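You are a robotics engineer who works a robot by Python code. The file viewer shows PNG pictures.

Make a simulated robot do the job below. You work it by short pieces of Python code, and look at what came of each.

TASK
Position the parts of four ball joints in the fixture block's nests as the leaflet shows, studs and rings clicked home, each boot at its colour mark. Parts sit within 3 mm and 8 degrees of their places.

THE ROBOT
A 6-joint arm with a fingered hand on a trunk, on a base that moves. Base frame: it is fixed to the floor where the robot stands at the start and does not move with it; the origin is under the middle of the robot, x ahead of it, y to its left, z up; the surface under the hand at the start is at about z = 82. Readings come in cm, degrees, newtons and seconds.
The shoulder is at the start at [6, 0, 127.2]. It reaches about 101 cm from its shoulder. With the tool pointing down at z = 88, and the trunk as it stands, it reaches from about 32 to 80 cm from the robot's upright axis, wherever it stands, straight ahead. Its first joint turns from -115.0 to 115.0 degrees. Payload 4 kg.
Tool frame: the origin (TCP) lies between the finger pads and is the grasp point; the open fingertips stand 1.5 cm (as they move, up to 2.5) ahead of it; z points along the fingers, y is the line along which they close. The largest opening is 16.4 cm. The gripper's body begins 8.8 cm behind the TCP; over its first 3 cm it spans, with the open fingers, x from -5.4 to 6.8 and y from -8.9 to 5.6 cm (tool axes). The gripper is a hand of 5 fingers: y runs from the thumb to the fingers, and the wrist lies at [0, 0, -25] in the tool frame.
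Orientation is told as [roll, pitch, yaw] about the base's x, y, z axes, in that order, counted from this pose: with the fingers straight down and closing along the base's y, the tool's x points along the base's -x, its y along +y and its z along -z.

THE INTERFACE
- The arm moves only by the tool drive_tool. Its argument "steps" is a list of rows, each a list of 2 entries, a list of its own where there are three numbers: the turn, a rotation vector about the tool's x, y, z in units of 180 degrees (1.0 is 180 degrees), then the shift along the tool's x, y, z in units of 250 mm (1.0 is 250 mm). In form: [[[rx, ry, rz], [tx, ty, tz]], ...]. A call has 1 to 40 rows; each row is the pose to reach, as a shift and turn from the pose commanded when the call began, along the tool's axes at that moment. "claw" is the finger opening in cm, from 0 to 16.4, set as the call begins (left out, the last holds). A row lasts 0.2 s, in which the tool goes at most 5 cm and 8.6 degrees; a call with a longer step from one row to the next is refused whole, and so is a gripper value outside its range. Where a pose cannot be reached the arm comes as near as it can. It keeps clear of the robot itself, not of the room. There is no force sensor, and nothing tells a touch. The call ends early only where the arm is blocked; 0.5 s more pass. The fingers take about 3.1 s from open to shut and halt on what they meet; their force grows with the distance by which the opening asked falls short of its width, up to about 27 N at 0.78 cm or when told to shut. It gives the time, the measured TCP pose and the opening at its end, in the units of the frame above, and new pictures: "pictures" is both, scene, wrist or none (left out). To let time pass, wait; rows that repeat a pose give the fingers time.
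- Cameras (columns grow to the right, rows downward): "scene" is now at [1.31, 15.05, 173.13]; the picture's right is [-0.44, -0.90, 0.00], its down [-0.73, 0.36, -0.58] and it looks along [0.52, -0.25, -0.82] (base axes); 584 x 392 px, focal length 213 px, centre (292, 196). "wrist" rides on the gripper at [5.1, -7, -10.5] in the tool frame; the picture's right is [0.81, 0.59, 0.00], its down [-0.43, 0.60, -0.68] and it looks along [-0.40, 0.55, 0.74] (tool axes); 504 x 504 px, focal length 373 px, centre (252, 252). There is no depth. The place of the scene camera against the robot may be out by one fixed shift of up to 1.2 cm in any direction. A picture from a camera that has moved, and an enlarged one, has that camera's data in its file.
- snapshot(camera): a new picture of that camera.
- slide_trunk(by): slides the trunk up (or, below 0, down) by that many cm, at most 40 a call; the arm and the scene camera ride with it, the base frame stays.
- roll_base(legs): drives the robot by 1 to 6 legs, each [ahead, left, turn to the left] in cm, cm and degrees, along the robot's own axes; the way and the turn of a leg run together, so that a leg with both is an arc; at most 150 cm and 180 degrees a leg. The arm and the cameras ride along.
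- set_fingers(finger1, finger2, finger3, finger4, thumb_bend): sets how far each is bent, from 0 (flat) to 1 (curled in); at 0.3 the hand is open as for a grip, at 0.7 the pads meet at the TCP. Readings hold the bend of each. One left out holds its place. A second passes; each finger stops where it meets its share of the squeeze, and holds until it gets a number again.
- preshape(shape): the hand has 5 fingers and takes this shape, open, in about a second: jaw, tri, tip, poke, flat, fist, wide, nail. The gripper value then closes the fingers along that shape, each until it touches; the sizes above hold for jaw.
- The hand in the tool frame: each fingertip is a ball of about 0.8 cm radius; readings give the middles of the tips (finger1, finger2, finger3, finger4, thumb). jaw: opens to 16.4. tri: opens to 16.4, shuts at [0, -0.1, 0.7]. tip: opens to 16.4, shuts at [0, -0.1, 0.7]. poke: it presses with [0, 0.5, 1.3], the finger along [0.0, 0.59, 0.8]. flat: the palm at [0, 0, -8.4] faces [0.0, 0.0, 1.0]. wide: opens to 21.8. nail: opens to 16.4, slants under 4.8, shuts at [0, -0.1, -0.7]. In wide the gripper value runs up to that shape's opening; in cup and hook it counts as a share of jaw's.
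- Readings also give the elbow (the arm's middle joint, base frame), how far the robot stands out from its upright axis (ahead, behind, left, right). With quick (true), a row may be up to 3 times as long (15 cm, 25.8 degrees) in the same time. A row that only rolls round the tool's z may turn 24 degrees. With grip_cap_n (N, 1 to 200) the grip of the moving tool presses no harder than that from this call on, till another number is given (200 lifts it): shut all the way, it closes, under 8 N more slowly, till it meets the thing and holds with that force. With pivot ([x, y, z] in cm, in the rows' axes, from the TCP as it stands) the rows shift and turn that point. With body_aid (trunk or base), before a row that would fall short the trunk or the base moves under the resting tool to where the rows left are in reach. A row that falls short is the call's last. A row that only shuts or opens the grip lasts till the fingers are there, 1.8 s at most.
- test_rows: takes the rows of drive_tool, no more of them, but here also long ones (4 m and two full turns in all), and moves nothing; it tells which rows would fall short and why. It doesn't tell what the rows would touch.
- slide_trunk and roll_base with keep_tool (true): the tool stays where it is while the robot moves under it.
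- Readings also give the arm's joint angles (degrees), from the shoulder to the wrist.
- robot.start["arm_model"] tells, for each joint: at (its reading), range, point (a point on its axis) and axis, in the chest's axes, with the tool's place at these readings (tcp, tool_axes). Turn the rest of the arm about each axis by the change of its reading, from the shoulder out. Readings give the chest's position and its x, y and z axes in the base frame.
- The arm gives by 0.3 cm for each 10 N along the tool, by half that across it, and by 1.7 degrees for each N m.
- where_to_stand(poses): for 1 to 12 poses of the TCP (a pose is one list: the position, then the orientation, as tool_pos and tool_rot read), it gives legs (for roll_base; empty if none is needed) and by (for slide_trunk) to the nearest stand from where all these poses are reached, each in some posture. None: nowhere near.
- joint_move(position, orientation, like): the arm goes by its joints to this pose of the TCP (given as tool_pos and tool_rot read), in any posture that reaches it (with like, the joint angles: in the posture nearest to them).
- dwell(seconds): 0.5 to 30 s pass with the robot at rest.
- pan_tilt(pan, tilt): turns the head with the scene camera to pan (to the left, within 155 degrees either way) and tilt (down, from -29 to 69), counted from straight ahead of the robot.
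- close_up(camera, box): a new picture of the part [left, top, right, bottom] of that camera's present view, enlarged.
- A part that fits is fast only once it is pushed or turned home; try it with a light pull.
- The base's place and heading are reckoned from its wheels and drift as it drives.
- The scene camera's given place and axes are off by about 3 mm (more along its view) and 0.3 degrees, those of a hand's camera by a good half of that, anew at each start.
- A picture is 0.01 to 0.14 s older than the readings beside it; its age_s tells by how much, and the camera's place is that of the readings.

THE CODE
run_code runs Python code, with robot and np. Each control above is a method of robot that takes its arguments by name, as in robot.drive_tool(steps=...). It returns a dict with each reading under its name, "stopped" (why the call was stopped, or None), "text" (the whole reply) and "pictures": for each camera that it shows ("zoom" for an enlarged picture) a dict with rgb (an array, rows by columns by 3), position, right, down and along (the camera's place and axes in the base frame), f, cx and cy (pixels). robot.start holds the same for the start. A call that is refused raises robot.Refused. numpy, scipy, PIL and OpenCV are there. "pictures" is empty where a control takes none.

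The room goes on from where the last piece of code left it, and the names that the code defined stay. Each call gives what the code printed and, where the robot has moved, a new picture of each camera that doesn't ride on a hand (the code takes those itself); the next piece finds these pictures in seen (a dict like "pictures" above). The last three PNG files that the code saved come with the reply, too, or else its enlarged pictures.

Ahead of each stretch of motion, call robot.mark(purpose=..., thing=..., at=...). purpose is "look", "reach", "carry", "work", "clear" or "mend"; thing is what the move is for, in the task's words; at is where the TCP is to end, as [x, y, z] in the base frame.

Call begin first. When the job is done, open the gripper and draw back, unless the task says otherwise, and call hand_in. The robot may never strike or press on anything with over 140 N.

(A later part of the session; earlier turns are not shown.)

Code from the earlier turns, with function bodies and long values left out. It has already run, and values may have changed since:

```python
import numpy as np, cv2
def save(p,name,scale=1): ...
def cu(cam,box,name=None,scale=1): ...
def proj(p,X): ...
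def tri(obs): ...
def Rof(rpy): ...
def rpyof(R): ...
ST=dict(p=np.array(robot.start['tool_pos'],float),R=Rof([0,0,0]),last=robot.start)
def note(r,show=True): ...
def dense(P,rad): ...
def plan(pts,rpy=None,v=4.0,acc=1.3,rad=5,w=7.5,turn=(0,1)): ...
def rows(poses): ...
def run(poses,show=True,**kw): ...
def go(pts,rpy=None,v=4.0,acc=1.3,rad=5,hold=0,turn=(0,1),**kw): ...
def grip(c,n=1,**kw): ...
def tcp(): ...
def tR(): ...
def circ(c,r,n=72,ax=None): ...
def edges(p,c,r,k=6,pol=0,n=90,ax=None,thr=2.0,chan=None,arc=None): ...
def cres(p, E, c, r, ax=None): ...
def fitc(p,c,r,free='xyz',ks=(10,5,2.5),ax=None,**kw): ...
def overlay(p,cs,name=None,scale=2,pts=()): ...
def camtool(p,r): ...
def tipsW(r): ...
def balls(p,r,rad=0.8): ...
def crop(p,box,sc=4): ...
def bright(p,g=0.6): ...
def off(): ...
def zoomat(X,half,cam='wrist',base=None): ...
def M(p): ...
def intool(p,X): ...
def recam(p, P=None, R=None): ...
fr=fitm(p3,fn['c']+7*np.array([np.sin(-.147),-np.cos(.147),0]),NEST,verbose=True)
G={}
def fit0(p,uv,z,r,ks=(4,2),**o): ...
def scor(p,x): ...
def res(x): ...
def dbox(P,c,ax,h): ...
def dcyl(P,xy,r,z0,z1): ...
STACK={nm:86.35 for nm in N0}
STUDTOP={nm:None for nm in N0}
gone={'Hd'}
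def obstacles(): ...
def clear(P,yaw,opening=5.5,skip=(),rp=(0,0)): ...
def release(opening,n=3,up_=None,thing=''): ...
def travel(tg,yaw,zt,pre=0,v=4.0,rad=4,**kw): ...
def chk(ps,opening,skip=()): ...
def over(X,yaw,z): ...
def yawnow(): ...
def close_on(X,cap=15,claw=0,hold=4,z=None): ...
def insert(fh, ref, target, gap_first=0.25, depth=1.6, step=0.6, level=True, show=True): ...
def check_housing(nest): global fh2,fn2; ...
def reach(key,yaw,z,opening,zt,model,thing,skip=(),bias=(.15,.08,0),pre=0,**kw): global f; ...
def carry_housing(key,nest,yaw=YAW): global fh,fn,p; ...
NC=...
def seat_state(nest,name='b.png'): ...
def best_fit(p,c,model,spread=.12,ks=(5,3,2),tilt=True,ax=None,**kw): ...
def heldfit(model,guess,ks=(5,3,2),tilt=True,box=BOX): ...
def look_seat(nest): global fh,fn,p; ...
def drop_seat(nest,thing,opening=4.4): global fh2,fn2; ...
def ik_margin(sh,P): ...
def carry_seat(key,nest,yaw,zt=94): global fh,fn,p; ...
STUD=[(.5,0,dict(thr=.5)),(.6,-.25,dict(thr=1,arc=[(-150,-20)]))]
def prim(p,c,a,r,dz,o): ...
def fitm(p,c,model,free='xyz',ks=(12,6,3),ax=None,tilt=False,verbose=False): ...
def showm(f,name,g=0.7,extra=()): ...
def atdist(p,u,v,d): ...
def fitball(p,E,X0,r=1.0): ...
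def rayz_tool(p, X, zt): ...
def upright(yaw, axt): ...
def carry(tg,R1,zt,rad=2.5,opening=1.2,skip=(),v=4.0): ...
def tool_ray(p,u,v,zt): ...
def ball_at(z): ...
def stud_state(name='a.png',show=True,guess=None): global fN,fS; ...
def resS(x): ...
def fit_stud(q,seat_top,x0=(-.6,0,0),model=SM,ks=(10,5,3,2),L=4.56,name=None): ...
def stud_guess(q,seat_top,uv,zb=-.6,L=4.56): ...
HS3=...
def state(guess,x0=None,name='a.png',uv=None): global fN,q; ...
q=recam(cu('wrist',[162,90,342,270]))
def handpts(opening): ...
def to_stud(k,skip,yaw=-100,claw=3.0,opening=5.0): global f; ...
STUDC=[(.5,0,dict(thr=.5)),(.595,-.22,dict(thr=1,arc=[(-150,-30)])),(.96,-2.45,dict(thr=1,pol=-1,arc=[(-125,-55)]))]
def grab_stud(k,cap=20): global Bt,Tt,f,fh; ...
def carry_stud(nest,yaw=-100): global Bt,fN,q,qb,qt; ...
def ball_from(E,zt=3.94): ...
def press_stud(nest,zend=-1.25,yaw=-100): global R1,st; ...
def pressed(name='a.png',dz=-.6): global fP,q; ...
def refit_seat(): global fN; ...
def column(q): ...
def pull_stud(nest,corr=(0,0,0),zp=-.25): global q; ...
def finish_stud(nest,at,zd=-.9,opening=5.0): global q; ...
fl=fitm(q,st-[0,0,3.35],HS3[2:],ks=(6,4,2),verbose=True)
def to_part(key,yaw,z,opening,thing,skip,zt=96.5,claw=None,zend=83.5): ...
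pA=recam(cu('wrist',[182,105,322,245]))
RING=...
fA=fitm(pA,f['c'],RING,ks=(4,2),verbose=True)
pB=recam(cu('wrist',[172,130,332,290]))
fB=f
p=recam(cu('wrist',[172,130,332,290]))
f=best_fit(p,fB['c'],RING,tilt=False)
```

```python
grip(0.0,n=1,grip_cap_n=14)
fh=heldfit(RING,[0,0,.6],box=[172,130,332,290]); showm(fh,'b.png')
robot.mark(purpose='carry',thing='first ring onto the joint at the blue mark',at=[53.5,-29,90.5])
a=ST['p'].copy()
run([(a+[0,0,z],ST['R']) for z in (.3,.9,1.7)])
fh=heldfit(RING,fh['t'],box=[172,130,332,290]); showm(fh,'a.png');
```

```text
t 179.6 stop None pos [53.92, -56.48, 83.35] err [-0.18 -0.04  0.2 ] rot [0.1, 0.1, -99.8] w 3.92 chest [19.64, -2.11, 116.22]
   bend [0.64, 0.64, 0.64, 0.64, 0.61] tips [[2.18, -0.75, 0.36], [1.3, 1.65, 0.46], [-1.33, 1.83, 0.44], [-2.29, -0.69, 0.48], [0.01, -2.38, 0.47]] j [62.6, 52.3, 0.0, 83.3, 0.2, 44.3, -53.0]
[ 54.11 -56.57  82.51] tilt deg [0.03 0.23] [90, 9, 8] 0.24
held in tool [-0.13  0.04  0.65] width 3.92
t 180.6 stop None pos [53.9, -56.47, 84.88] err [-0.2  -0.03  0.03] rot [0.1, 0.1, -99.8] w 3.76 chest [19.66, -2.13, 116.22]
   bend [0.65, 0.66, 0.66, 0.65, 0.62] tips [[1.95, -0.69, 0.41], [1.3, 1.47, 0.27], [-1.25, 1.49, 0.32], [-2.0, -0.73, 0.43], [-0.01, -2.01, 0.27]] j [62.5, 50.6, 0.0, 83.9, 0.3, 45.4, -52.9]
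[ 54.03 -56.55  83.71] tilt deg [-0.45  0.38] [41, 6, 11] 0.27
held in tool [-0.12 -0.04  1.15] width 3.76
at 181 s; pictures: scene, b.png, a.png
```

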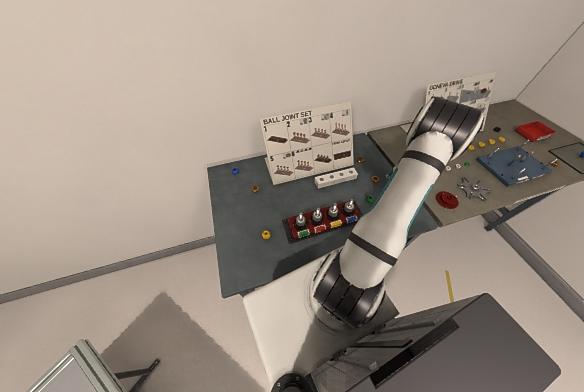

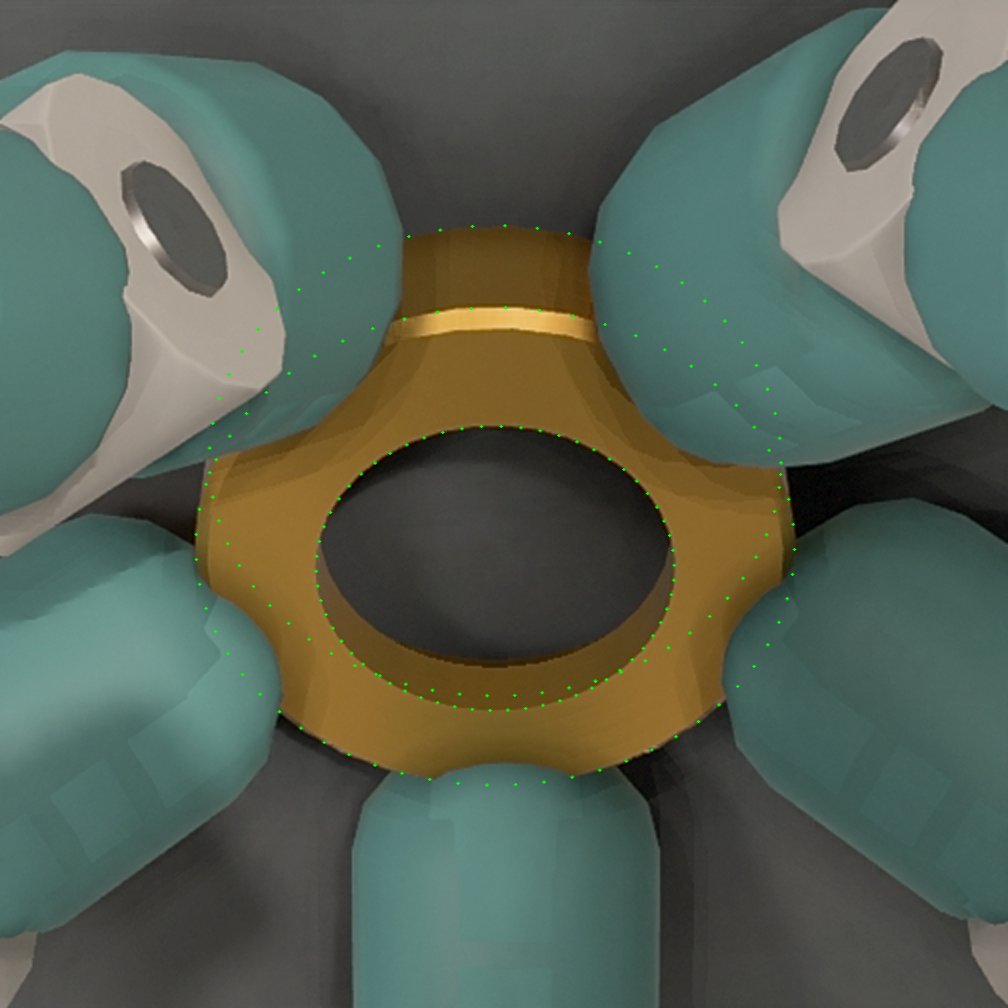

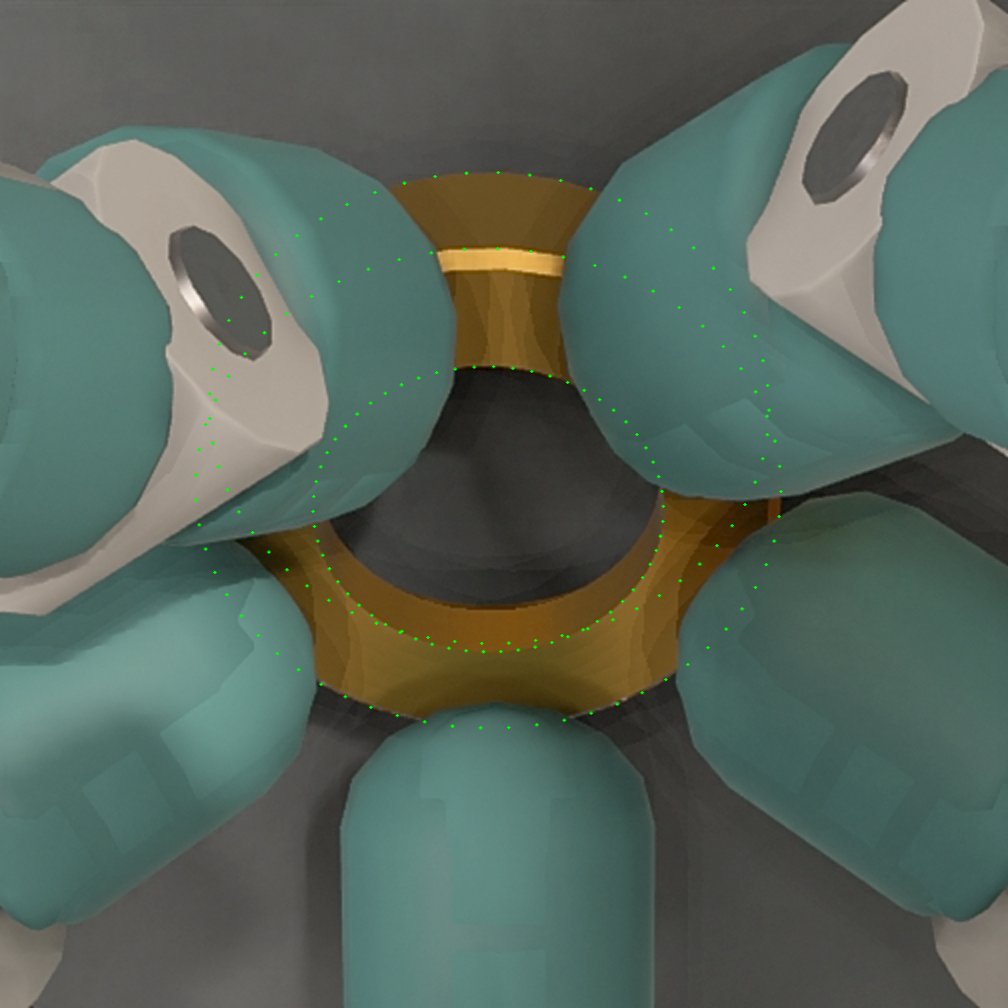

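```python
t0=fh['t'].copy()
r=robot.snapshot(camera='wrist');print({k:v for k,v in r.items() if k not in('pictures',)})
fh=heldfit(RING,fh['t'],box=[172,130,332,290]); showm(fh,'a.png');print(fh['t']-t0)
Sx=cu('scene',[355,160,415,200],'c.png',2)
```

```text
{'stopped': None, 'text': 'taken', 'taken': ''}
[ 54.32 -56.86  82.9 ] tilt deg [ 5.1  -5.52] [49, 1, 11] 0.37
held in tool [-0.38  0.3   1.96] width 3.76
[-0.25  0.34  0.81]
at 181 s; pictures: a.png, c.png
```

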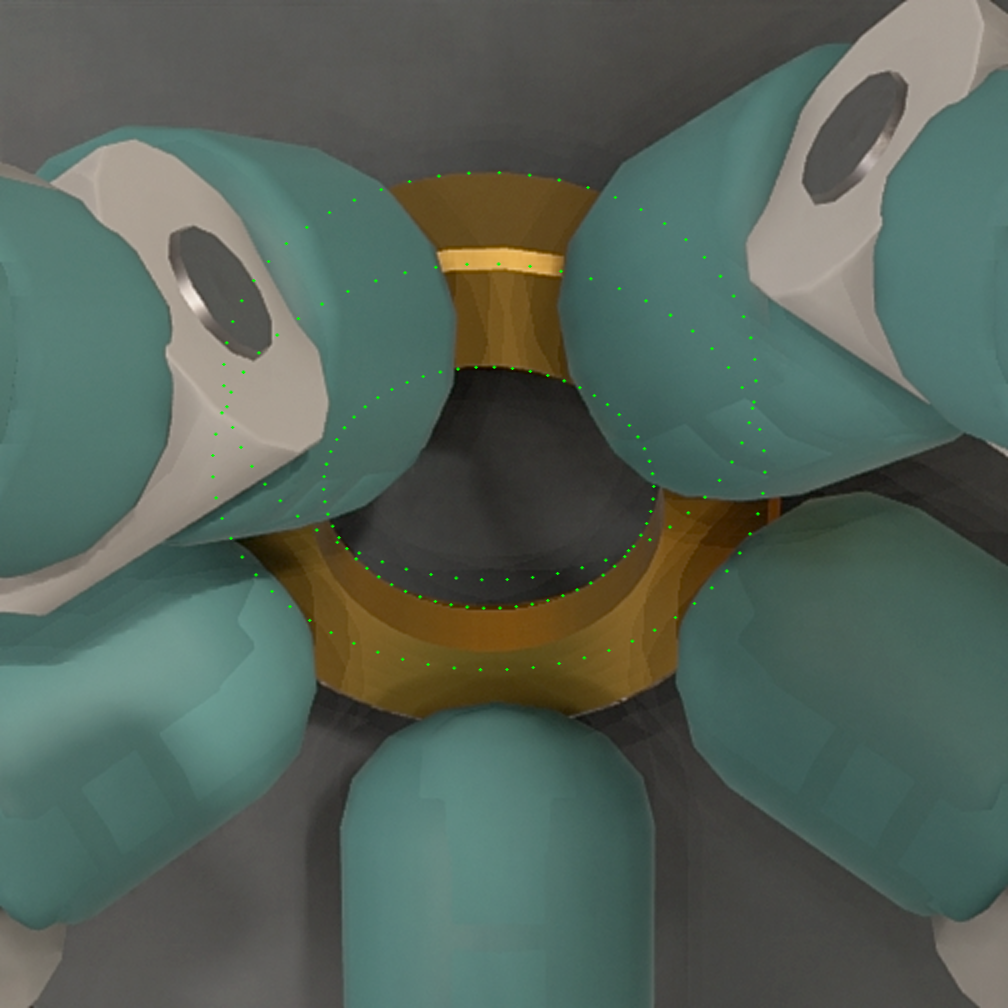

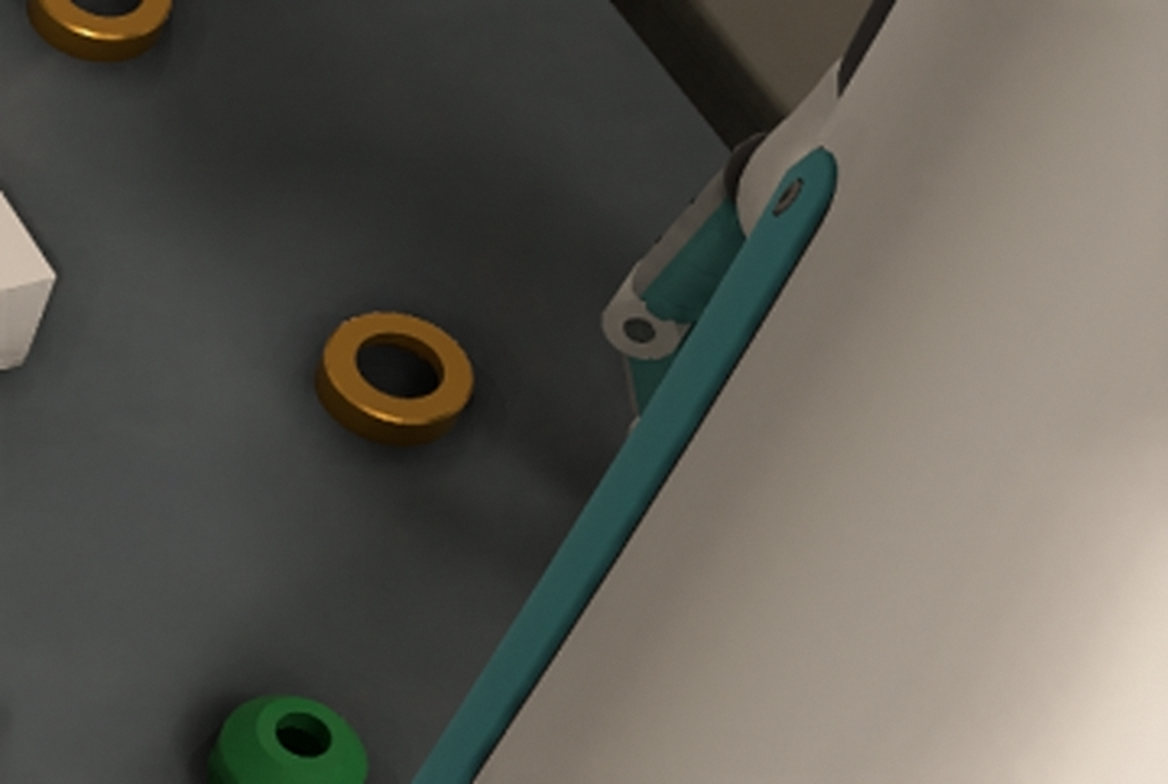

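```python
RINGH=[(1.075,0,dict(chan=(1,0,-1),pol=1,thr=2,arc=[(-130,-50)])),(1.075,0,dict(chan=(1,0,-1),pol=0,thr=1,arc=[(10,170)])),(1.075,-.44,dict(chan=(1,0,-1),pol=1,thr=2,arc=[(40,140)])),(1.8,-.085,dict(thr=2,arc=[(-115,-65)],pol=-1)),(1.8,-.98,dict(chan=(1,0,-1),pol=-1,thr=1.5,arc=[(-120,-60)]))]
g=fitm(fh['p'],ST['p']+ST['R']@t0,RINGH,ks=(4,3,2),tilt=True,verbose=True);t0=intool(fh['p'],g['c']);print(t0)
note(robot.dwell(seconds=3))
p=recam(cu('wrist',[172,130,332,290]))
g=fitm(p,ST['p']+ST['R']@t0,RINGH,ks=(8,4,3,2),tilt=True,verbose=True);print(intool(p,g['c']));showm(g,'a.png');
```

```text
[ 54.03 -56.56  83.7 ] tilt deg [-0.49  0.33] [10, 40, 28, 6, 11] 0.38
[-0.12 -0.04  1.15]
t 183.6 stop None pos [53.9, -56.5, 84.89] err [-0.2  -0.06  0.04] rot [0.1, 0.1, -99.8] w 3.76 chest [19.66, -2.13, 116.22]
   bend [0.65, 0.66, 0.66, 0.65, 0.62] tips [[1.95, -0.69, 0.41], [1.3, 1.47, 0.27], [-1.25, 1.49, 0.32], [-2.0, -0.73, 0.43], [-0.01, -2.01, 0.27]] j [62.5, 50.6, 0.0, 83.9, 0.3, 45.4, -52.9]
[ 54.04 -56.56  83.7 ] tilt deg [-0.46  0.33] [10, 40, 25, 6, 11] 0.33
[-0.12 -0.04  1.15]
at 184 s; pictures: scene, a.png
```

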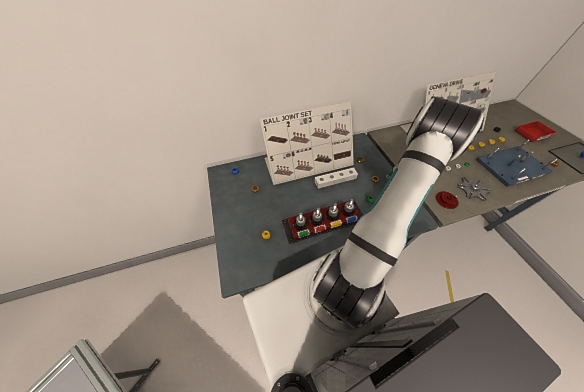

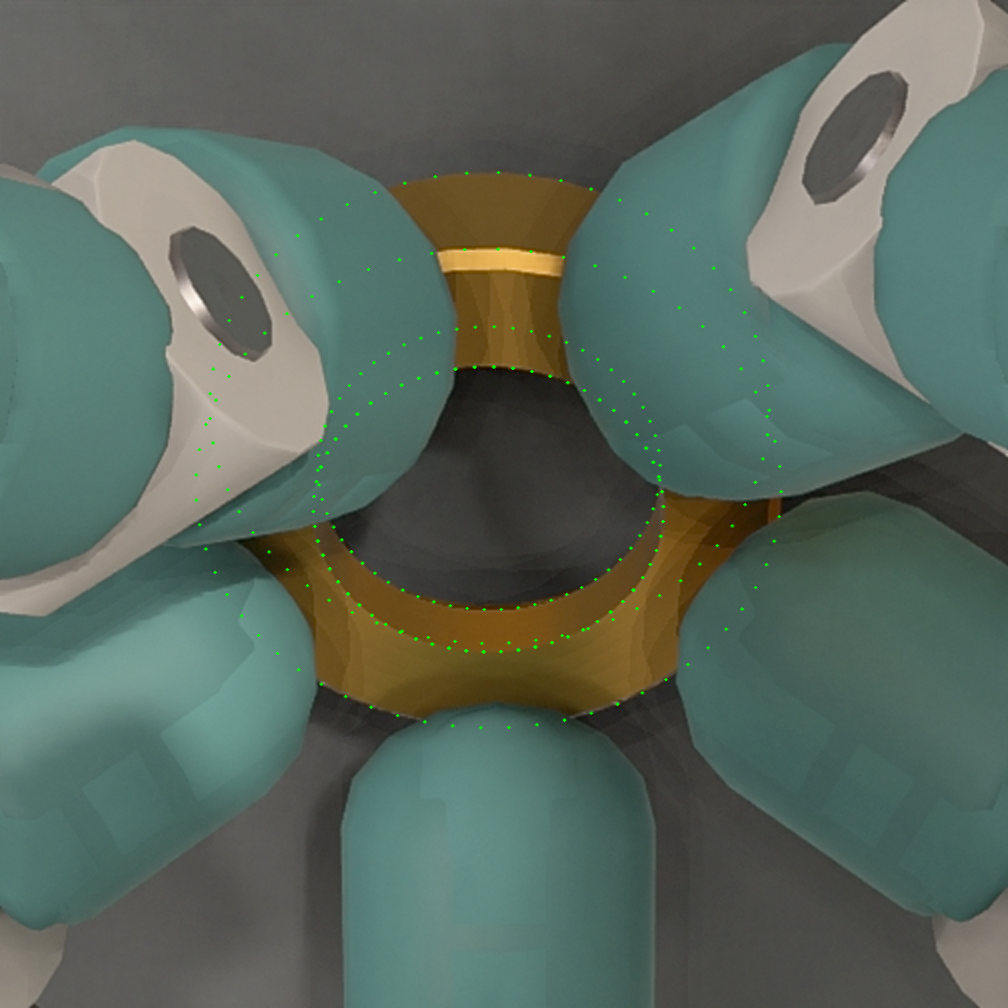

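```python
Rt=intool(p,g['c']); gone.add('Rd')
def carry_ring(nest,yaw=-100,v=3.0):
    tg=NC[nest]+[0,0,6.75+.5+.98]-Rof([0,0,yaw])@Rt
    robot.mark(purpose='carry',thing=f'ring onto the joint at the {nest} mark',at=list(map(float,tg-[0,0,4.85])))
    a=ST['p']
    ps=plan([[a[0],a[1],tg[2]+.8],[tg[0],tg[1],tg[2]+.8],tg],[0,0,yaw],v=v,acc=.6,rad=4,turn=(.2,.85))
    c,t=chk(ps,3.6); assert c>.3 and 'every' in t
    run(ps)
    look_ring(nest)
def ring_now(name='b.png',tilt=True):
    global Rt,fr
    p=recam(cu('wrist',[172,130,332,290]))
    fr=fitm(p,ST['p']+ST['R']@Rt,RINGH,ks=(8,4,3,2),tilt=tilt,verbose=True);Rt=intool(p,fr['c']);print('ring in tool',Rt);showm(fr,name)
def look_ring(nest):
    global q,fN
    ring_now()
    q=recam(cu('wrist',[162,40,342,220]))
    fl=fitm(q,NC[nest],HS3[2:],ks=(10,6,3,2),verbose=True)
    fs=fitm(q,fl['c']+[0,0,2.75],[(1.353,0,dict(pol=-1,arc=[(-180,0)],thr=1))],free='xy',ks=(6,3,2),verbose=True)
    fN=dict(c=fs['c']-[0,0,2.75],fl=fl['c'])
    showm(fl,'a.png',extra=[(fs['c'],1.353),(fs['c']+[0,0,1.52],.96)]);print('seat - ring',fs['c']-fr['c'])
carry_ring('blue')
```

```text
clearance (1.79, 'stud blue row 13/17') | every row is in reach
t 187.9 stop None pos [53.29, -28.82, 96.01] err [-0.28  0.07  0.22] rot [0.2, -0.1, -99.7] w 3.76 chest [19.69, -1.92, 116.14]
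   bend [0.65, 0.66, 0.66, 0.65, 0.62] tips [[1.95, -0.69, 0.41], [1.3, 1.47, 0.27], [-1.25, 1.49, 0.32], [-2.0, -0.73, 0.43], [-0.01, -2.01, 0.27]] j [44.1, 10.6, 0.0, 131.0, 0.0, 38.2, -34.2]
[ 53.52 -29.02  94.62] tilt deg [-0.39  0.58] [10, 38, 15, 6, 11] 0.49
ring in tool [-0.13 -0.03  1.18]
[ 53.55 -29.12  86.31] tilt deg [0. 0.] [40, 28] 0.28
[ 53.5  -29.09  89.06] tilt deg [0. 0.] [43] 0.29
seat - ring [-0.03 -0.08 -5.56]
at 188 s; pictures: scene, b.png, a.png
```

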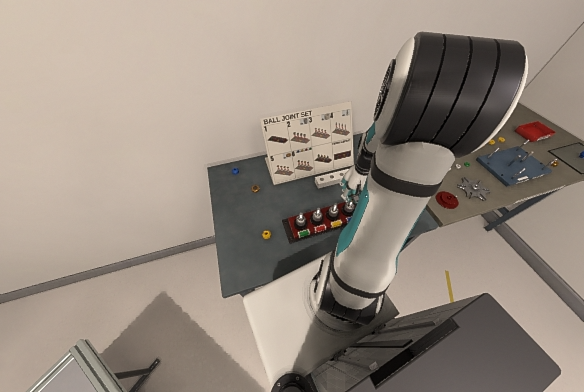

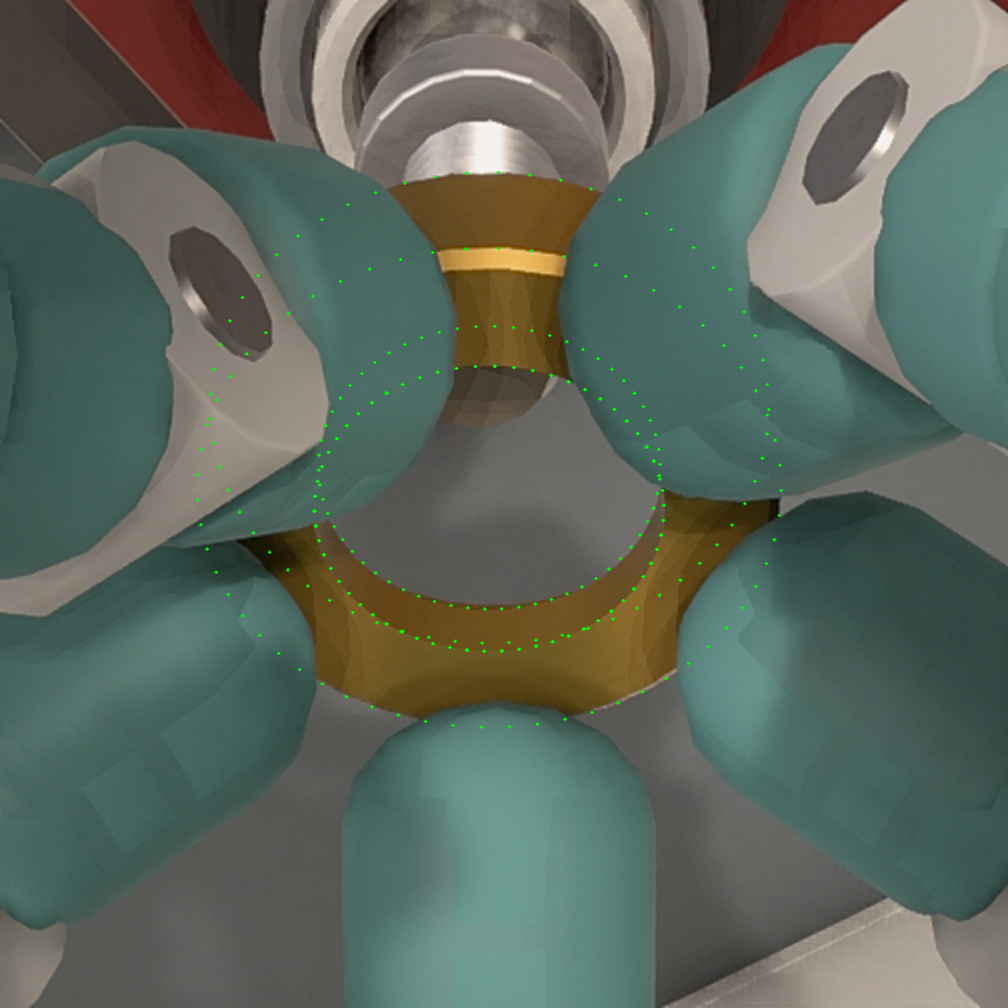

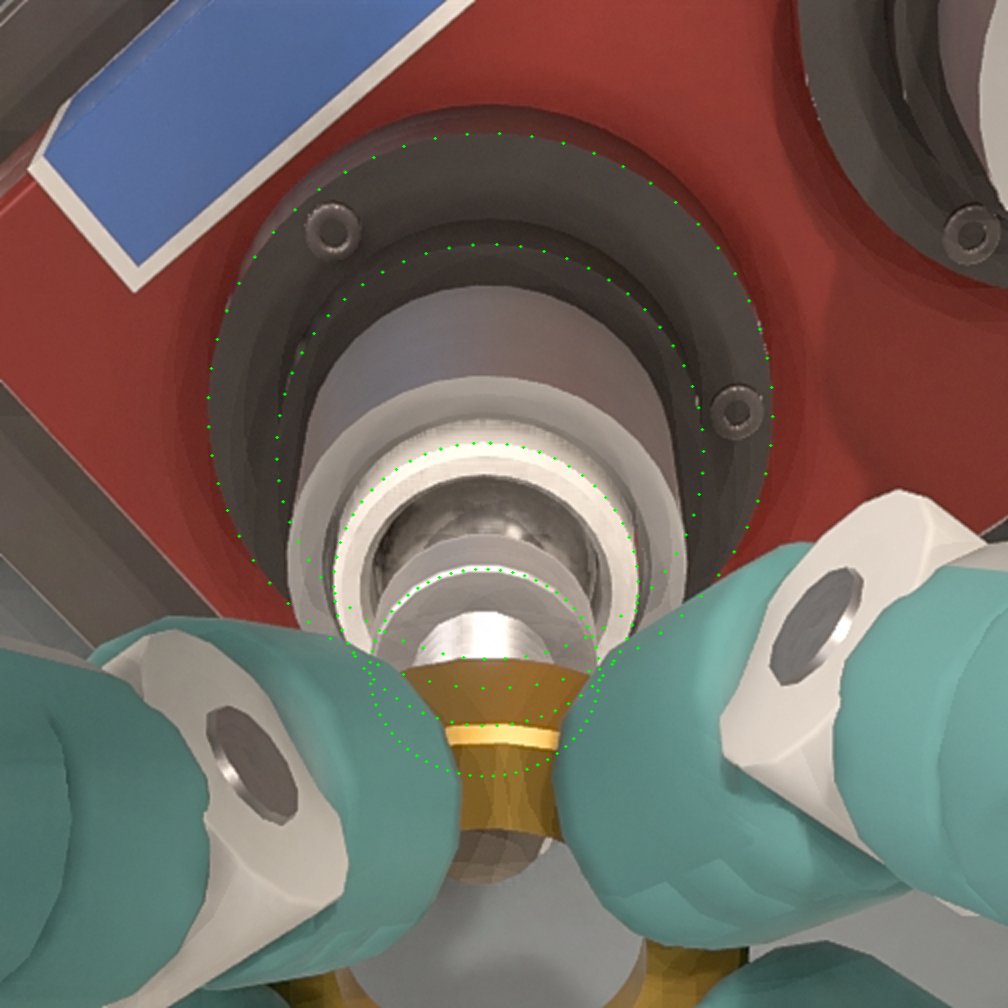

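```python
def ring_at(xy,z): return (np.r_[xy[:2],z]-ST['R']@Rt,ST['R'])
seatE=fN['c']+[0,0,2.75]
xy=seatE[:2]+[-.02,.02]
run([ring_at(xy,z) for z in (94.0,93.0,92.1,91.55,seatE[2]+2.25)])
def look_collar(name='a.png'):
    global q,fN,fT
    q=recam(cu('wrist',[152,70,352,270]))
    fl=fitm(q,fN['fl'],HS3[2:],ks=(7,4,3,2),verbose=True)
    qt=recam(cu('wrist',[202,195,302,295]))
    fT=best_fit(qt,fl['c']+[0,0,6.71],STUD,tilt=False,spread=.1)
    T=ST['p']+ST['R']@rayz_tool(qt,fT['c'],intool(q,fl['c']+[0,0,6.71])[2])
    Rw=ST['p']+ST['R']@Rt
    print('nest - ring',fl['c']-Rw,'stud top - ring',T-Rw); fN['fl']=fl['c']; fN['T']=T
    showm(fl,name,extra=[(T,.5),(Rw,1.075)])
look_collar()
```

```text
t 189.2 stop None pos [53.4, -28.97, 92.46] err [-0.13 -0.02 -0.02] rot [0.1, -0.1, -99.7] w 3.76 chest [19.7, -1.93, 116.14]
   bend [0.65, 0.66, 0.66, 0.65, 0.62] tips [[1.95, -0.69, 0.41], [1.3, 1.47, 0.27], [-1.25, 1.49, 0.32], [-2.0, -0.73, 0.43], [-0.01, -2.01, 0.27]] j [44.3, 15.4, 0.0, 131.2, 0.0, 33.1, -34.4]
[ 53.5  -28.99  86.38] tilt deg [0. 0.] [39, 28] 0.26
[ 53.37 -28.9   93.13] tilt deg [0. 0.] [77, 6] 0.53
nest - ring [ 0.03  0.09 -4.92] stud top - ring [-0.09  0.15  1.79]
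at 189 s; pictures: scene, a.png
```

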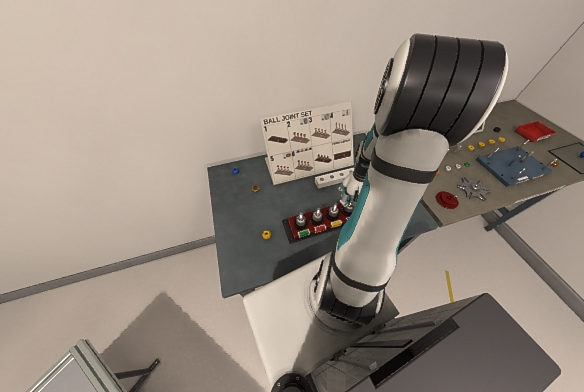

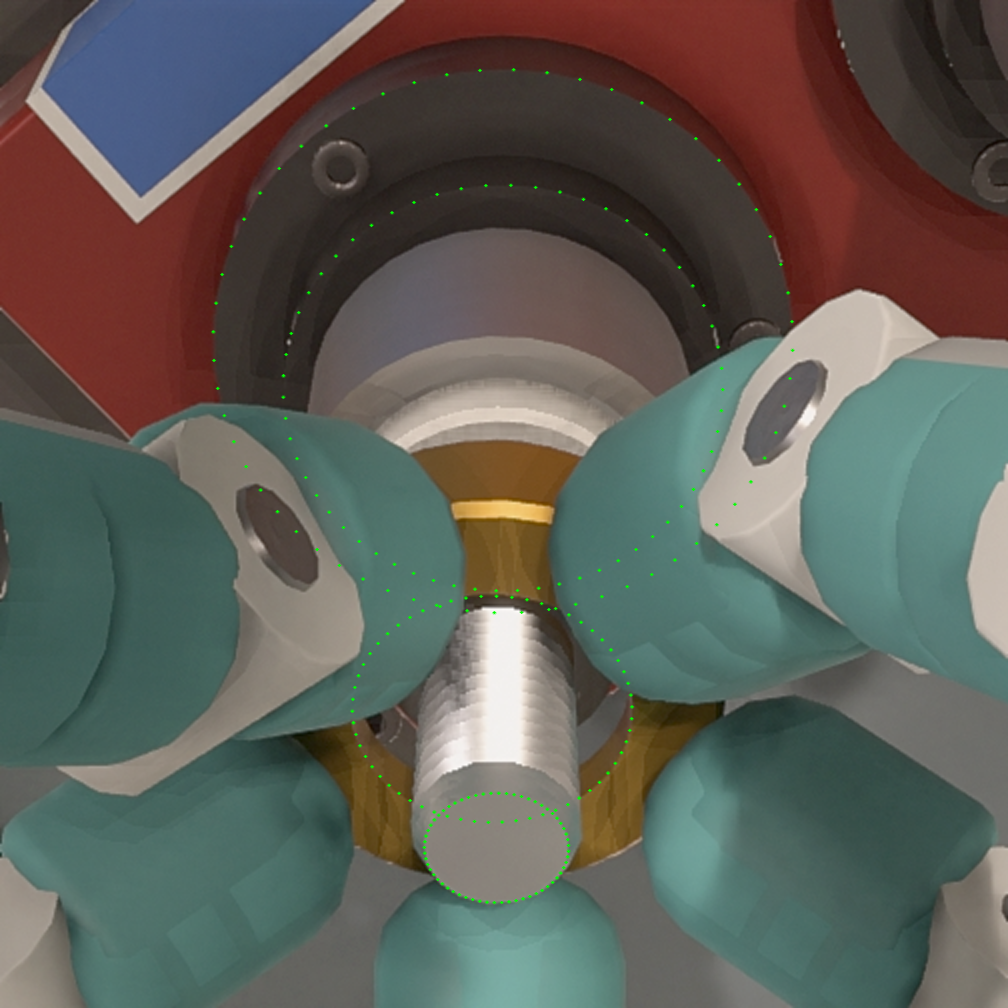

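```python
xy=xy+[-.01,.08]; home=fN['fl'][2]+2.4+.98
z0=seatE[2]+2.25
run([ring_at(xy,z) for z in (z0-.1,z0-.45,z0-.8,home+.45)])
def ring_state(dz=0,name='a.png'):
    global q,fl
    q=recam(cu('wrist',[152,90,352,290]))
    fl=fitm(q,fN['fl']+[0,0,dz],HS3[2:]+[HS3[1]],ks=(7,4,3,2),verbose=True)
    Rw=ST['p']+ST['R']@Rt
    g=fitm(q,Rw,RINGH[3:]+RINGH[:1],ks=(8,4,2),free='xy')
    print('ring (if unslipped) above home',Rw-fl['c']-[0,0,3.38],'arm gives',fl['c']-fN['fl'])
    showm(fl,name,extra=[(Rw,1.075),(Rw-[0,0,.085],1.8),(Rw-[0,0,.98],1.8),(fl['c']+[0,0,2.4],1.8)])
ring_state()
```

```text
t 190.4 stop None pos [53.37, -28.77, 91.48] err [-0.15  0.1   0.09] rot [0.2, -0.2, -99.7] w 3.76 chest [19.71, -1.93, 116.14]
   bend [0.65, 0.66, 0.66, 0.65, 0.62] tips [[1.95, -0.69, 0.41], [1.3, 1.47, 0.27], [-1.25, 1.49, 0.32], [-2.0, -0.73, 0.43], [-0.01, -2.01, 0.27]] j [44.1, 16.9, 0.0, 131.4, 0.0, 31.4, -34.2]
[ 53.48 -29.06  86.31] tilt deg [0. 0.] [38, 25, 7] 0.4
ring (if unslipped) above home [-0.01  0.06  0.53] arm gives [-0.03 -0.07 -0.08]
at 190 s; pictures: scene, a.png
```

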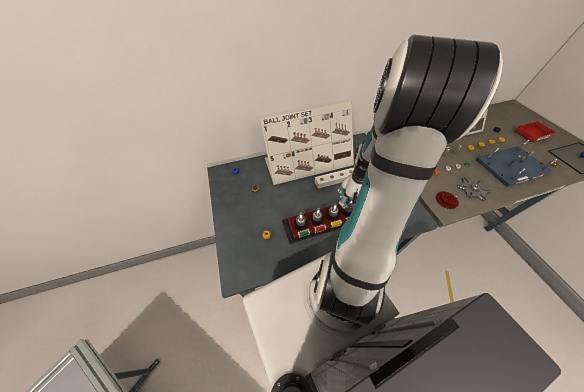

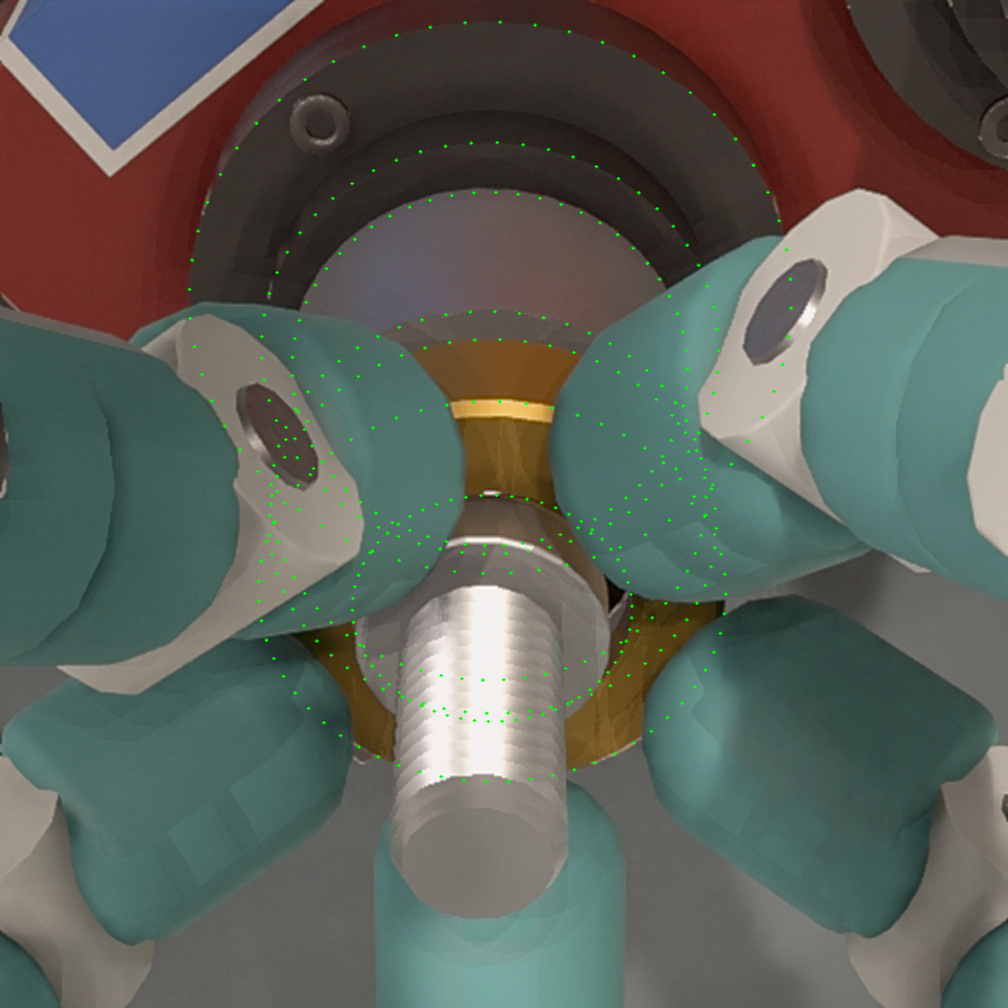

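```python
import inspect
print(RING,RINGH,HS3,STUD,STUDC,sep='\n')
print(G,gone,STACK,STUDTOP,NC)
ring_state(0)
```

```text
[(1.075, 0, {'chan': (1, 0, -1), 'pol': 1, 'thr': 2}), (1.8, -0.085, {'thr': 2, 'arc': [(-125, -55)], 'pol': -1}), (1.8, -0.98, {'chan': (1, 0, -1), 'pol': -1, 'thr': 1.5, 'arc': [(-125, -55)]})]
[(1.075, 0, {'chan': (1, 0, -1), 'pol': 1, 'thr': 2, 'arc': [(-130, -50)]}), (1.075, 0, {'chan': (1, 0, -1), 'pol': 0, 'thr': 1, 'arc': [(10, 170)]}), (1.075, -0.44, {'chan': (1, 0, -1), 'pol': 1, 'thr': 2, 'arc': [(40, 140)]}), (1.8, -0.085, {'thr': 2, 'arc': [(-115, -65)], 'pol': -1}), (1.8, -0.98, {'chan': (1, 0, -1), 'pol': -1, 'thr': 1.5, 'arc': [(-120, -60)]})]
[(1.8, 2.4, {'pol': -1, 'arc': [(-120, -60)], 'thr': 1}), (1.8, 0.3, {'arc': [(-150, -30)], 'thr': 1}), (2.849, -0.714, {'chan': (1, -1, 0), 'pol': 1, 'thr': 0.5, 'arc': [(-175, -5)]}), (2.105, 0, {'chan': (0, 1, 0), 'pol': -1, 'thr': 0.5, 'arc': [(-160, -20)]})]
[(0.5, 0, {'thr': 0.5}), (0.6, -0.25, {'thr': 1, 'arc': [(-150, -20)]})]
[(0.5, 0, {'thr': 0.5}), (0.595, -0.22, {'thr': 1, 'arc': [(-150, -30)]}), (0.96, -2.45, {'thr': 1, 'pol': -1, 'arc': [(-125, -55)]})]
{'Ha': array([ 65.77, -23.75,  85.85]), 'Hb': array([71.06,  0.8 , 85.85]), 'Hc': array([72.18, 11.5 , 85.85]), 'Sa': array([ 64.  , -31.4 ,  83.65]), 'Sb': array([75.82, -7.46, 83.65]), 'Sc': array([90.16, 10.3 , 83.5 ]), 'Sd': array([47.86,  2.96, 83.65]), 'Rb': array([ 77.72, -53.88,  82.85]), 'Rc': array([ 63.72, -52.45,  82.85]), 'Rd': array([ 54.39, -56.34,  82.85]), 'Bgreen': array([ 55.18, -42.46,  83.9 ]), 'Bred': array([ 44.61, -49.94,  83.9 ]), 'Ra': array([83.74,  1.69, 82.85]), 'Byellow': array([59.69,  5.87, 83.64]), 'Bblue': array([98.36,  6.86, 83.77]), 'T0': array([ 72.91, -28.01,  87.35]), 'T1': array([ 72.17, -33.02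,  87.35]), 'T2': array([ 71.53, -37.89,  87.44]), 'T3': array([ 70.65, -42.93,  87.3 ])} {'Hb', 'Sc', 'Hc', 'Rd', 'T1', 'Sa', 'Sd', 'T2', 'Sb', 'T0', 'Ha', 'Hd', 'T3'} {'green': 89.15, 'red': 89.15, 'yellow': 89.15, 'blue': 89.15} {'green': 93.2, 'red': 93.2, 'yellow': 93.2, 'blue': 93.2} {'green': array([56.76, -8.32, 86.45]), 'red': array([ 55.57, -15.09,  86.32]), 'yellow': array([ 54.6 , -22.15,  86.35]), 'blue': array([ 53.51, -29.01,  86.41])}
[ 53.47 -29.05  86.32] tilt deg [0. 0.] [38, 28, 3] 0.34
ring (if unslipped) above home [-0.    0.06  0.52] arm gives [-0.03 -0.07 -0.07]
at 190 s; pictures: a.png
```

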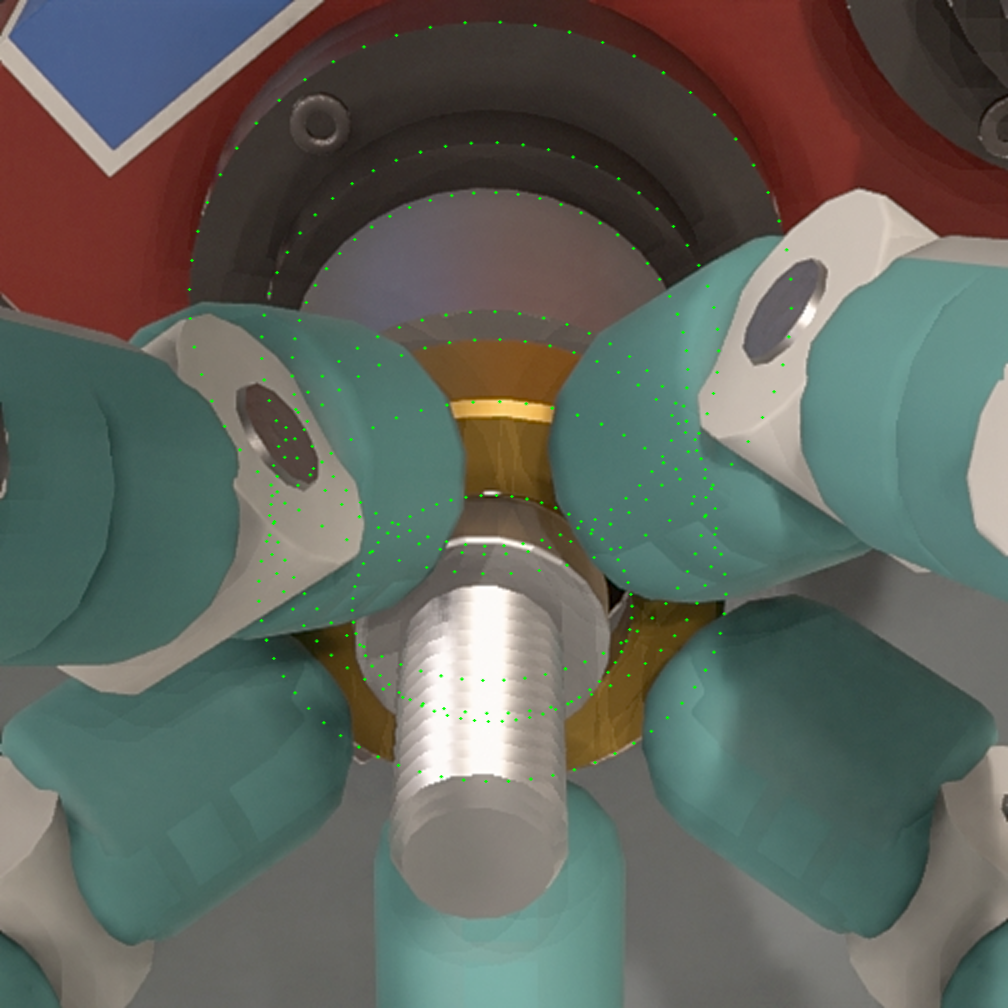

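```python
home=fl['c'][2]+3.38
xy=xy+[0,-.04]
robot.mark(purpose='work',thing='ring clicked home on the joint at the blue mark',at=list(map(float,ring_at(xy,home)[0])))
run([ring_at(xy,home+d) for d in (.3,.1,-.1,-.3,-.5,-.6,-.6)])
print(ST['last']['fingertips'])
fN['fl']=fl['c'].copy()
ring_state(-.5)
```

```text
t 191.9 stop None pos [53.37, -29.03, 90.98] err [-0.15 -0.12  0.71] rot [0.0, -0.1, -99.9] w 3.82 chest [19.56, -1.84, 116.25]
   bend [0.65, 0.66, 0.66, 0.65, 0.61] tips [[1.89, -0.7, 0.36], [1.3, 1.47, 0.27], [-1.25, 1.49, 0.32], [-2.0, -0.73, 0.43], [-0.01, -2.01, 0.27]] j [44.1, 18.1, 0.0, 131.0, -0.2, 30.7, -34.1]
[[1.89, -0.7, 0.36], [1.3, 1.47, 0.27], [-1.25, 1.49, 0.32], [-2.0, -0.73, 0.43], [-0.01, -2.01, 0.27]]
[ 53.47 -29.    85.77] tilt deg [0. 0.] [36, 24, 11] 0.33
ring (if unslipped) above home [-0.   -0.03 -0.06] arm gives [-0.    0.05 -0.54]
at 192 s; pictures: scene, a.png
```

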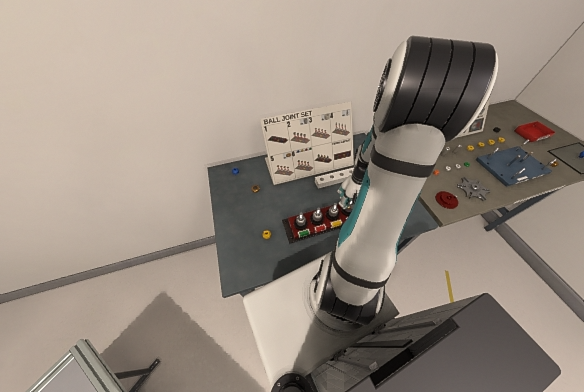

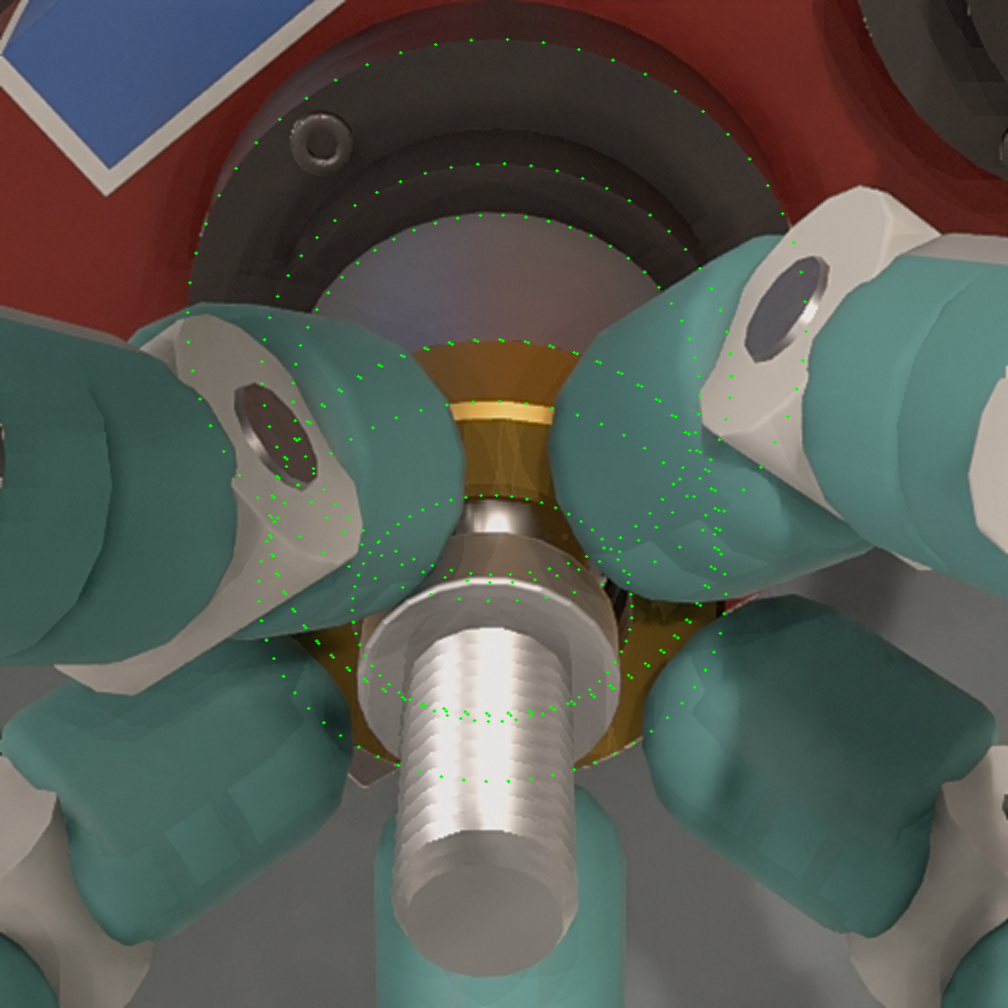

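```python
robot.mark(purpose='work',thing='light pull on the ring at the blue mark',at=list(map(float,ring_at(xy,home+.4)[0])))
run([ring_at(xy,home+d) for d in (-.3,0,.25,.45,.45)])
ring_state(0)
```

```text
t 193.4 stop None pos [53.37, -29.01, 91.31] err [-0.15 -0.1  -0.01] rot [0.1, -0.1, -99.7] w 3.8 chest [19.63, -1.98, 116.08]
   bend [0.65, 0.66, 0.66, 0.65, 0.61] tips [[1.85, -0.67, 0.36], [1.3, 1.47, 0.27], [-1.15, 1.46, 0.29], [-2.0, -0.73, 0.43], [-0.01, -2.01, 0.27]] j [44.2, 17.2, 0.0, 131.3, 0.0, 31.3, -34.4]
[ 53.46 -28.96  86.44] tilt deg [0. 0.] [38, 29, 3] 0.3
ring (if unslipped) above home [ 0.01 -0.07  0.33] arm gives [-0.01  0.09  0.12]
at 193 s; pictures: scene, a.png
```

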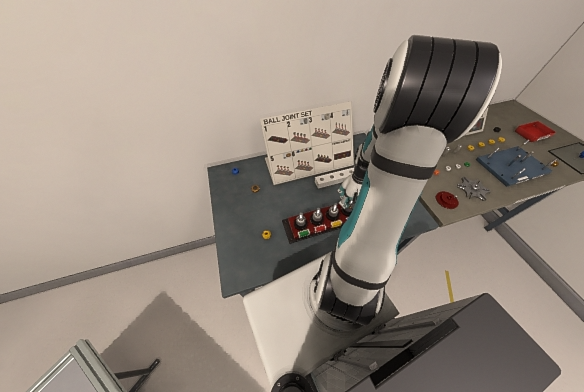

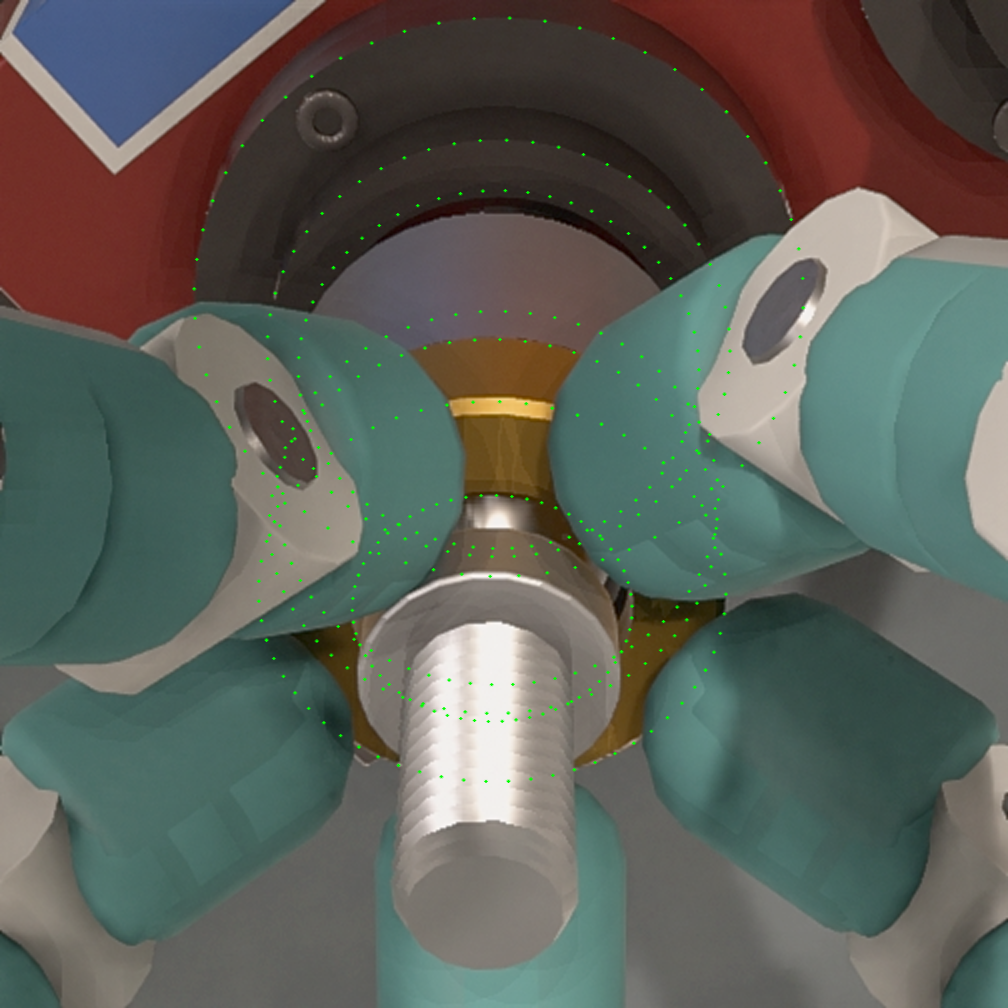

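```python
robot.mark(purpose='work',thing='joint back down in the nest at the blue mark',at=list(map(float,ring_at(xy,home-.15)[0])))
run([ring_at(xy+[0,.03],home+d) for d in (.2,0,-.15)])
release(5.4,thing='ring at the blue mark')
STACK['blue']=89.8
q=recam(cu('wrist',[152,90,352,290]))
fl=fitm(q,fN['fl'],HS3[2:]+[HS3[1]],ks=(7,4,3,2),verbose=True)
g=fitm(q,fl['c']+[0,0,3.38],RINGH[3:]+RINGH[:1],ks=(6,4,2),verbose=True)
print(g['c']-fl['c'])
showm(fl,'a.png',extra=[(fl['c']+[0,0,3.38],1.075),(fl['c']+[0,0,3.3],1.8),(fl['c']+[0,0,2.4],1.8)])
for k in ('Rc','Rb','Ra'):
    for yaw in (-130,-115,-100,-85,-70): print(k,yaw,clear(over(G[k],yaw,83.3),yaw,5.0,skip=[k]))
```

```text
t 194.2 stop None pos [53.43, -28.79, 90.95] err [-0.09  0.09  0.23] rot [0.1, -0.2, -99.7] w 3.8 chest [19.6, -1.96, 116.1]
   bend [0.65, 0.66, 0.66, 0.65, 0.61] tips [[1.85, -0.67, 0.36], [1.3, 1.47, 0.27], [-1.17, 1.49, 0.27], [-2.0, -0.73, 0.43], [-0.01, -2.01, 0.27]] j [44.1, 17.8, 0.0, 131.3, 0.0, 30.6, -34.2]
[ 53.55 -29.14  86.11] tilt deg [0. 0.] [22, 12, 18] 0.5
[ 53.53 -29.08  89.64] tilt deg [0. 0.] [14, 16, 22] 0.23
[-0.02  0.06  3.53]
Rc -130 [(2.6, 'rack'), (5.8, 'Bgreen')]
Rc -115 [(3.3, 'rack'), (6.4, 'Bgreen')]
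Rc -100 [(4.0, 'rack'), (6.8, 'Bgreen')]
Rc -85 [(3.0, 'rack'), (6.0, 'Bgreen')]
Rc -70 [(2.5, 'rack'), (5.7, 'Bgreen')]
Rb -130 [(-1.2, 'leaflet'), (3.9, 'rack')]
Rb -115 [(-1.2, 'leaflet'), (4.9, 'rack')]
Rb -100 [(-0.8, 'leaflet'), (4.4, 'rack')]
Rb -85 [(-0.2, 'leaflet'), (3.7, 'rack')]
Rb -70 [(-1.0, 'leaflet'), (3.6, 'rack')]
Ra -130 [(2.6, 'leaflet'), (8.6, 'Bblue')]
Ra -115 [(3.2, 'leaflet'), (8.1, 'Bblue')]
Ra -100 [(3.6, 'leaflet'), (8.1, 'Bblue')]
Ra -85 [(3.0, 'leaflet'), (8.5, 'Bblue')]
Ra -70 [(2.6, 'leaflet'), (9.3, 'Bblue')]
at 195 s; pictures: scene, a.png
```

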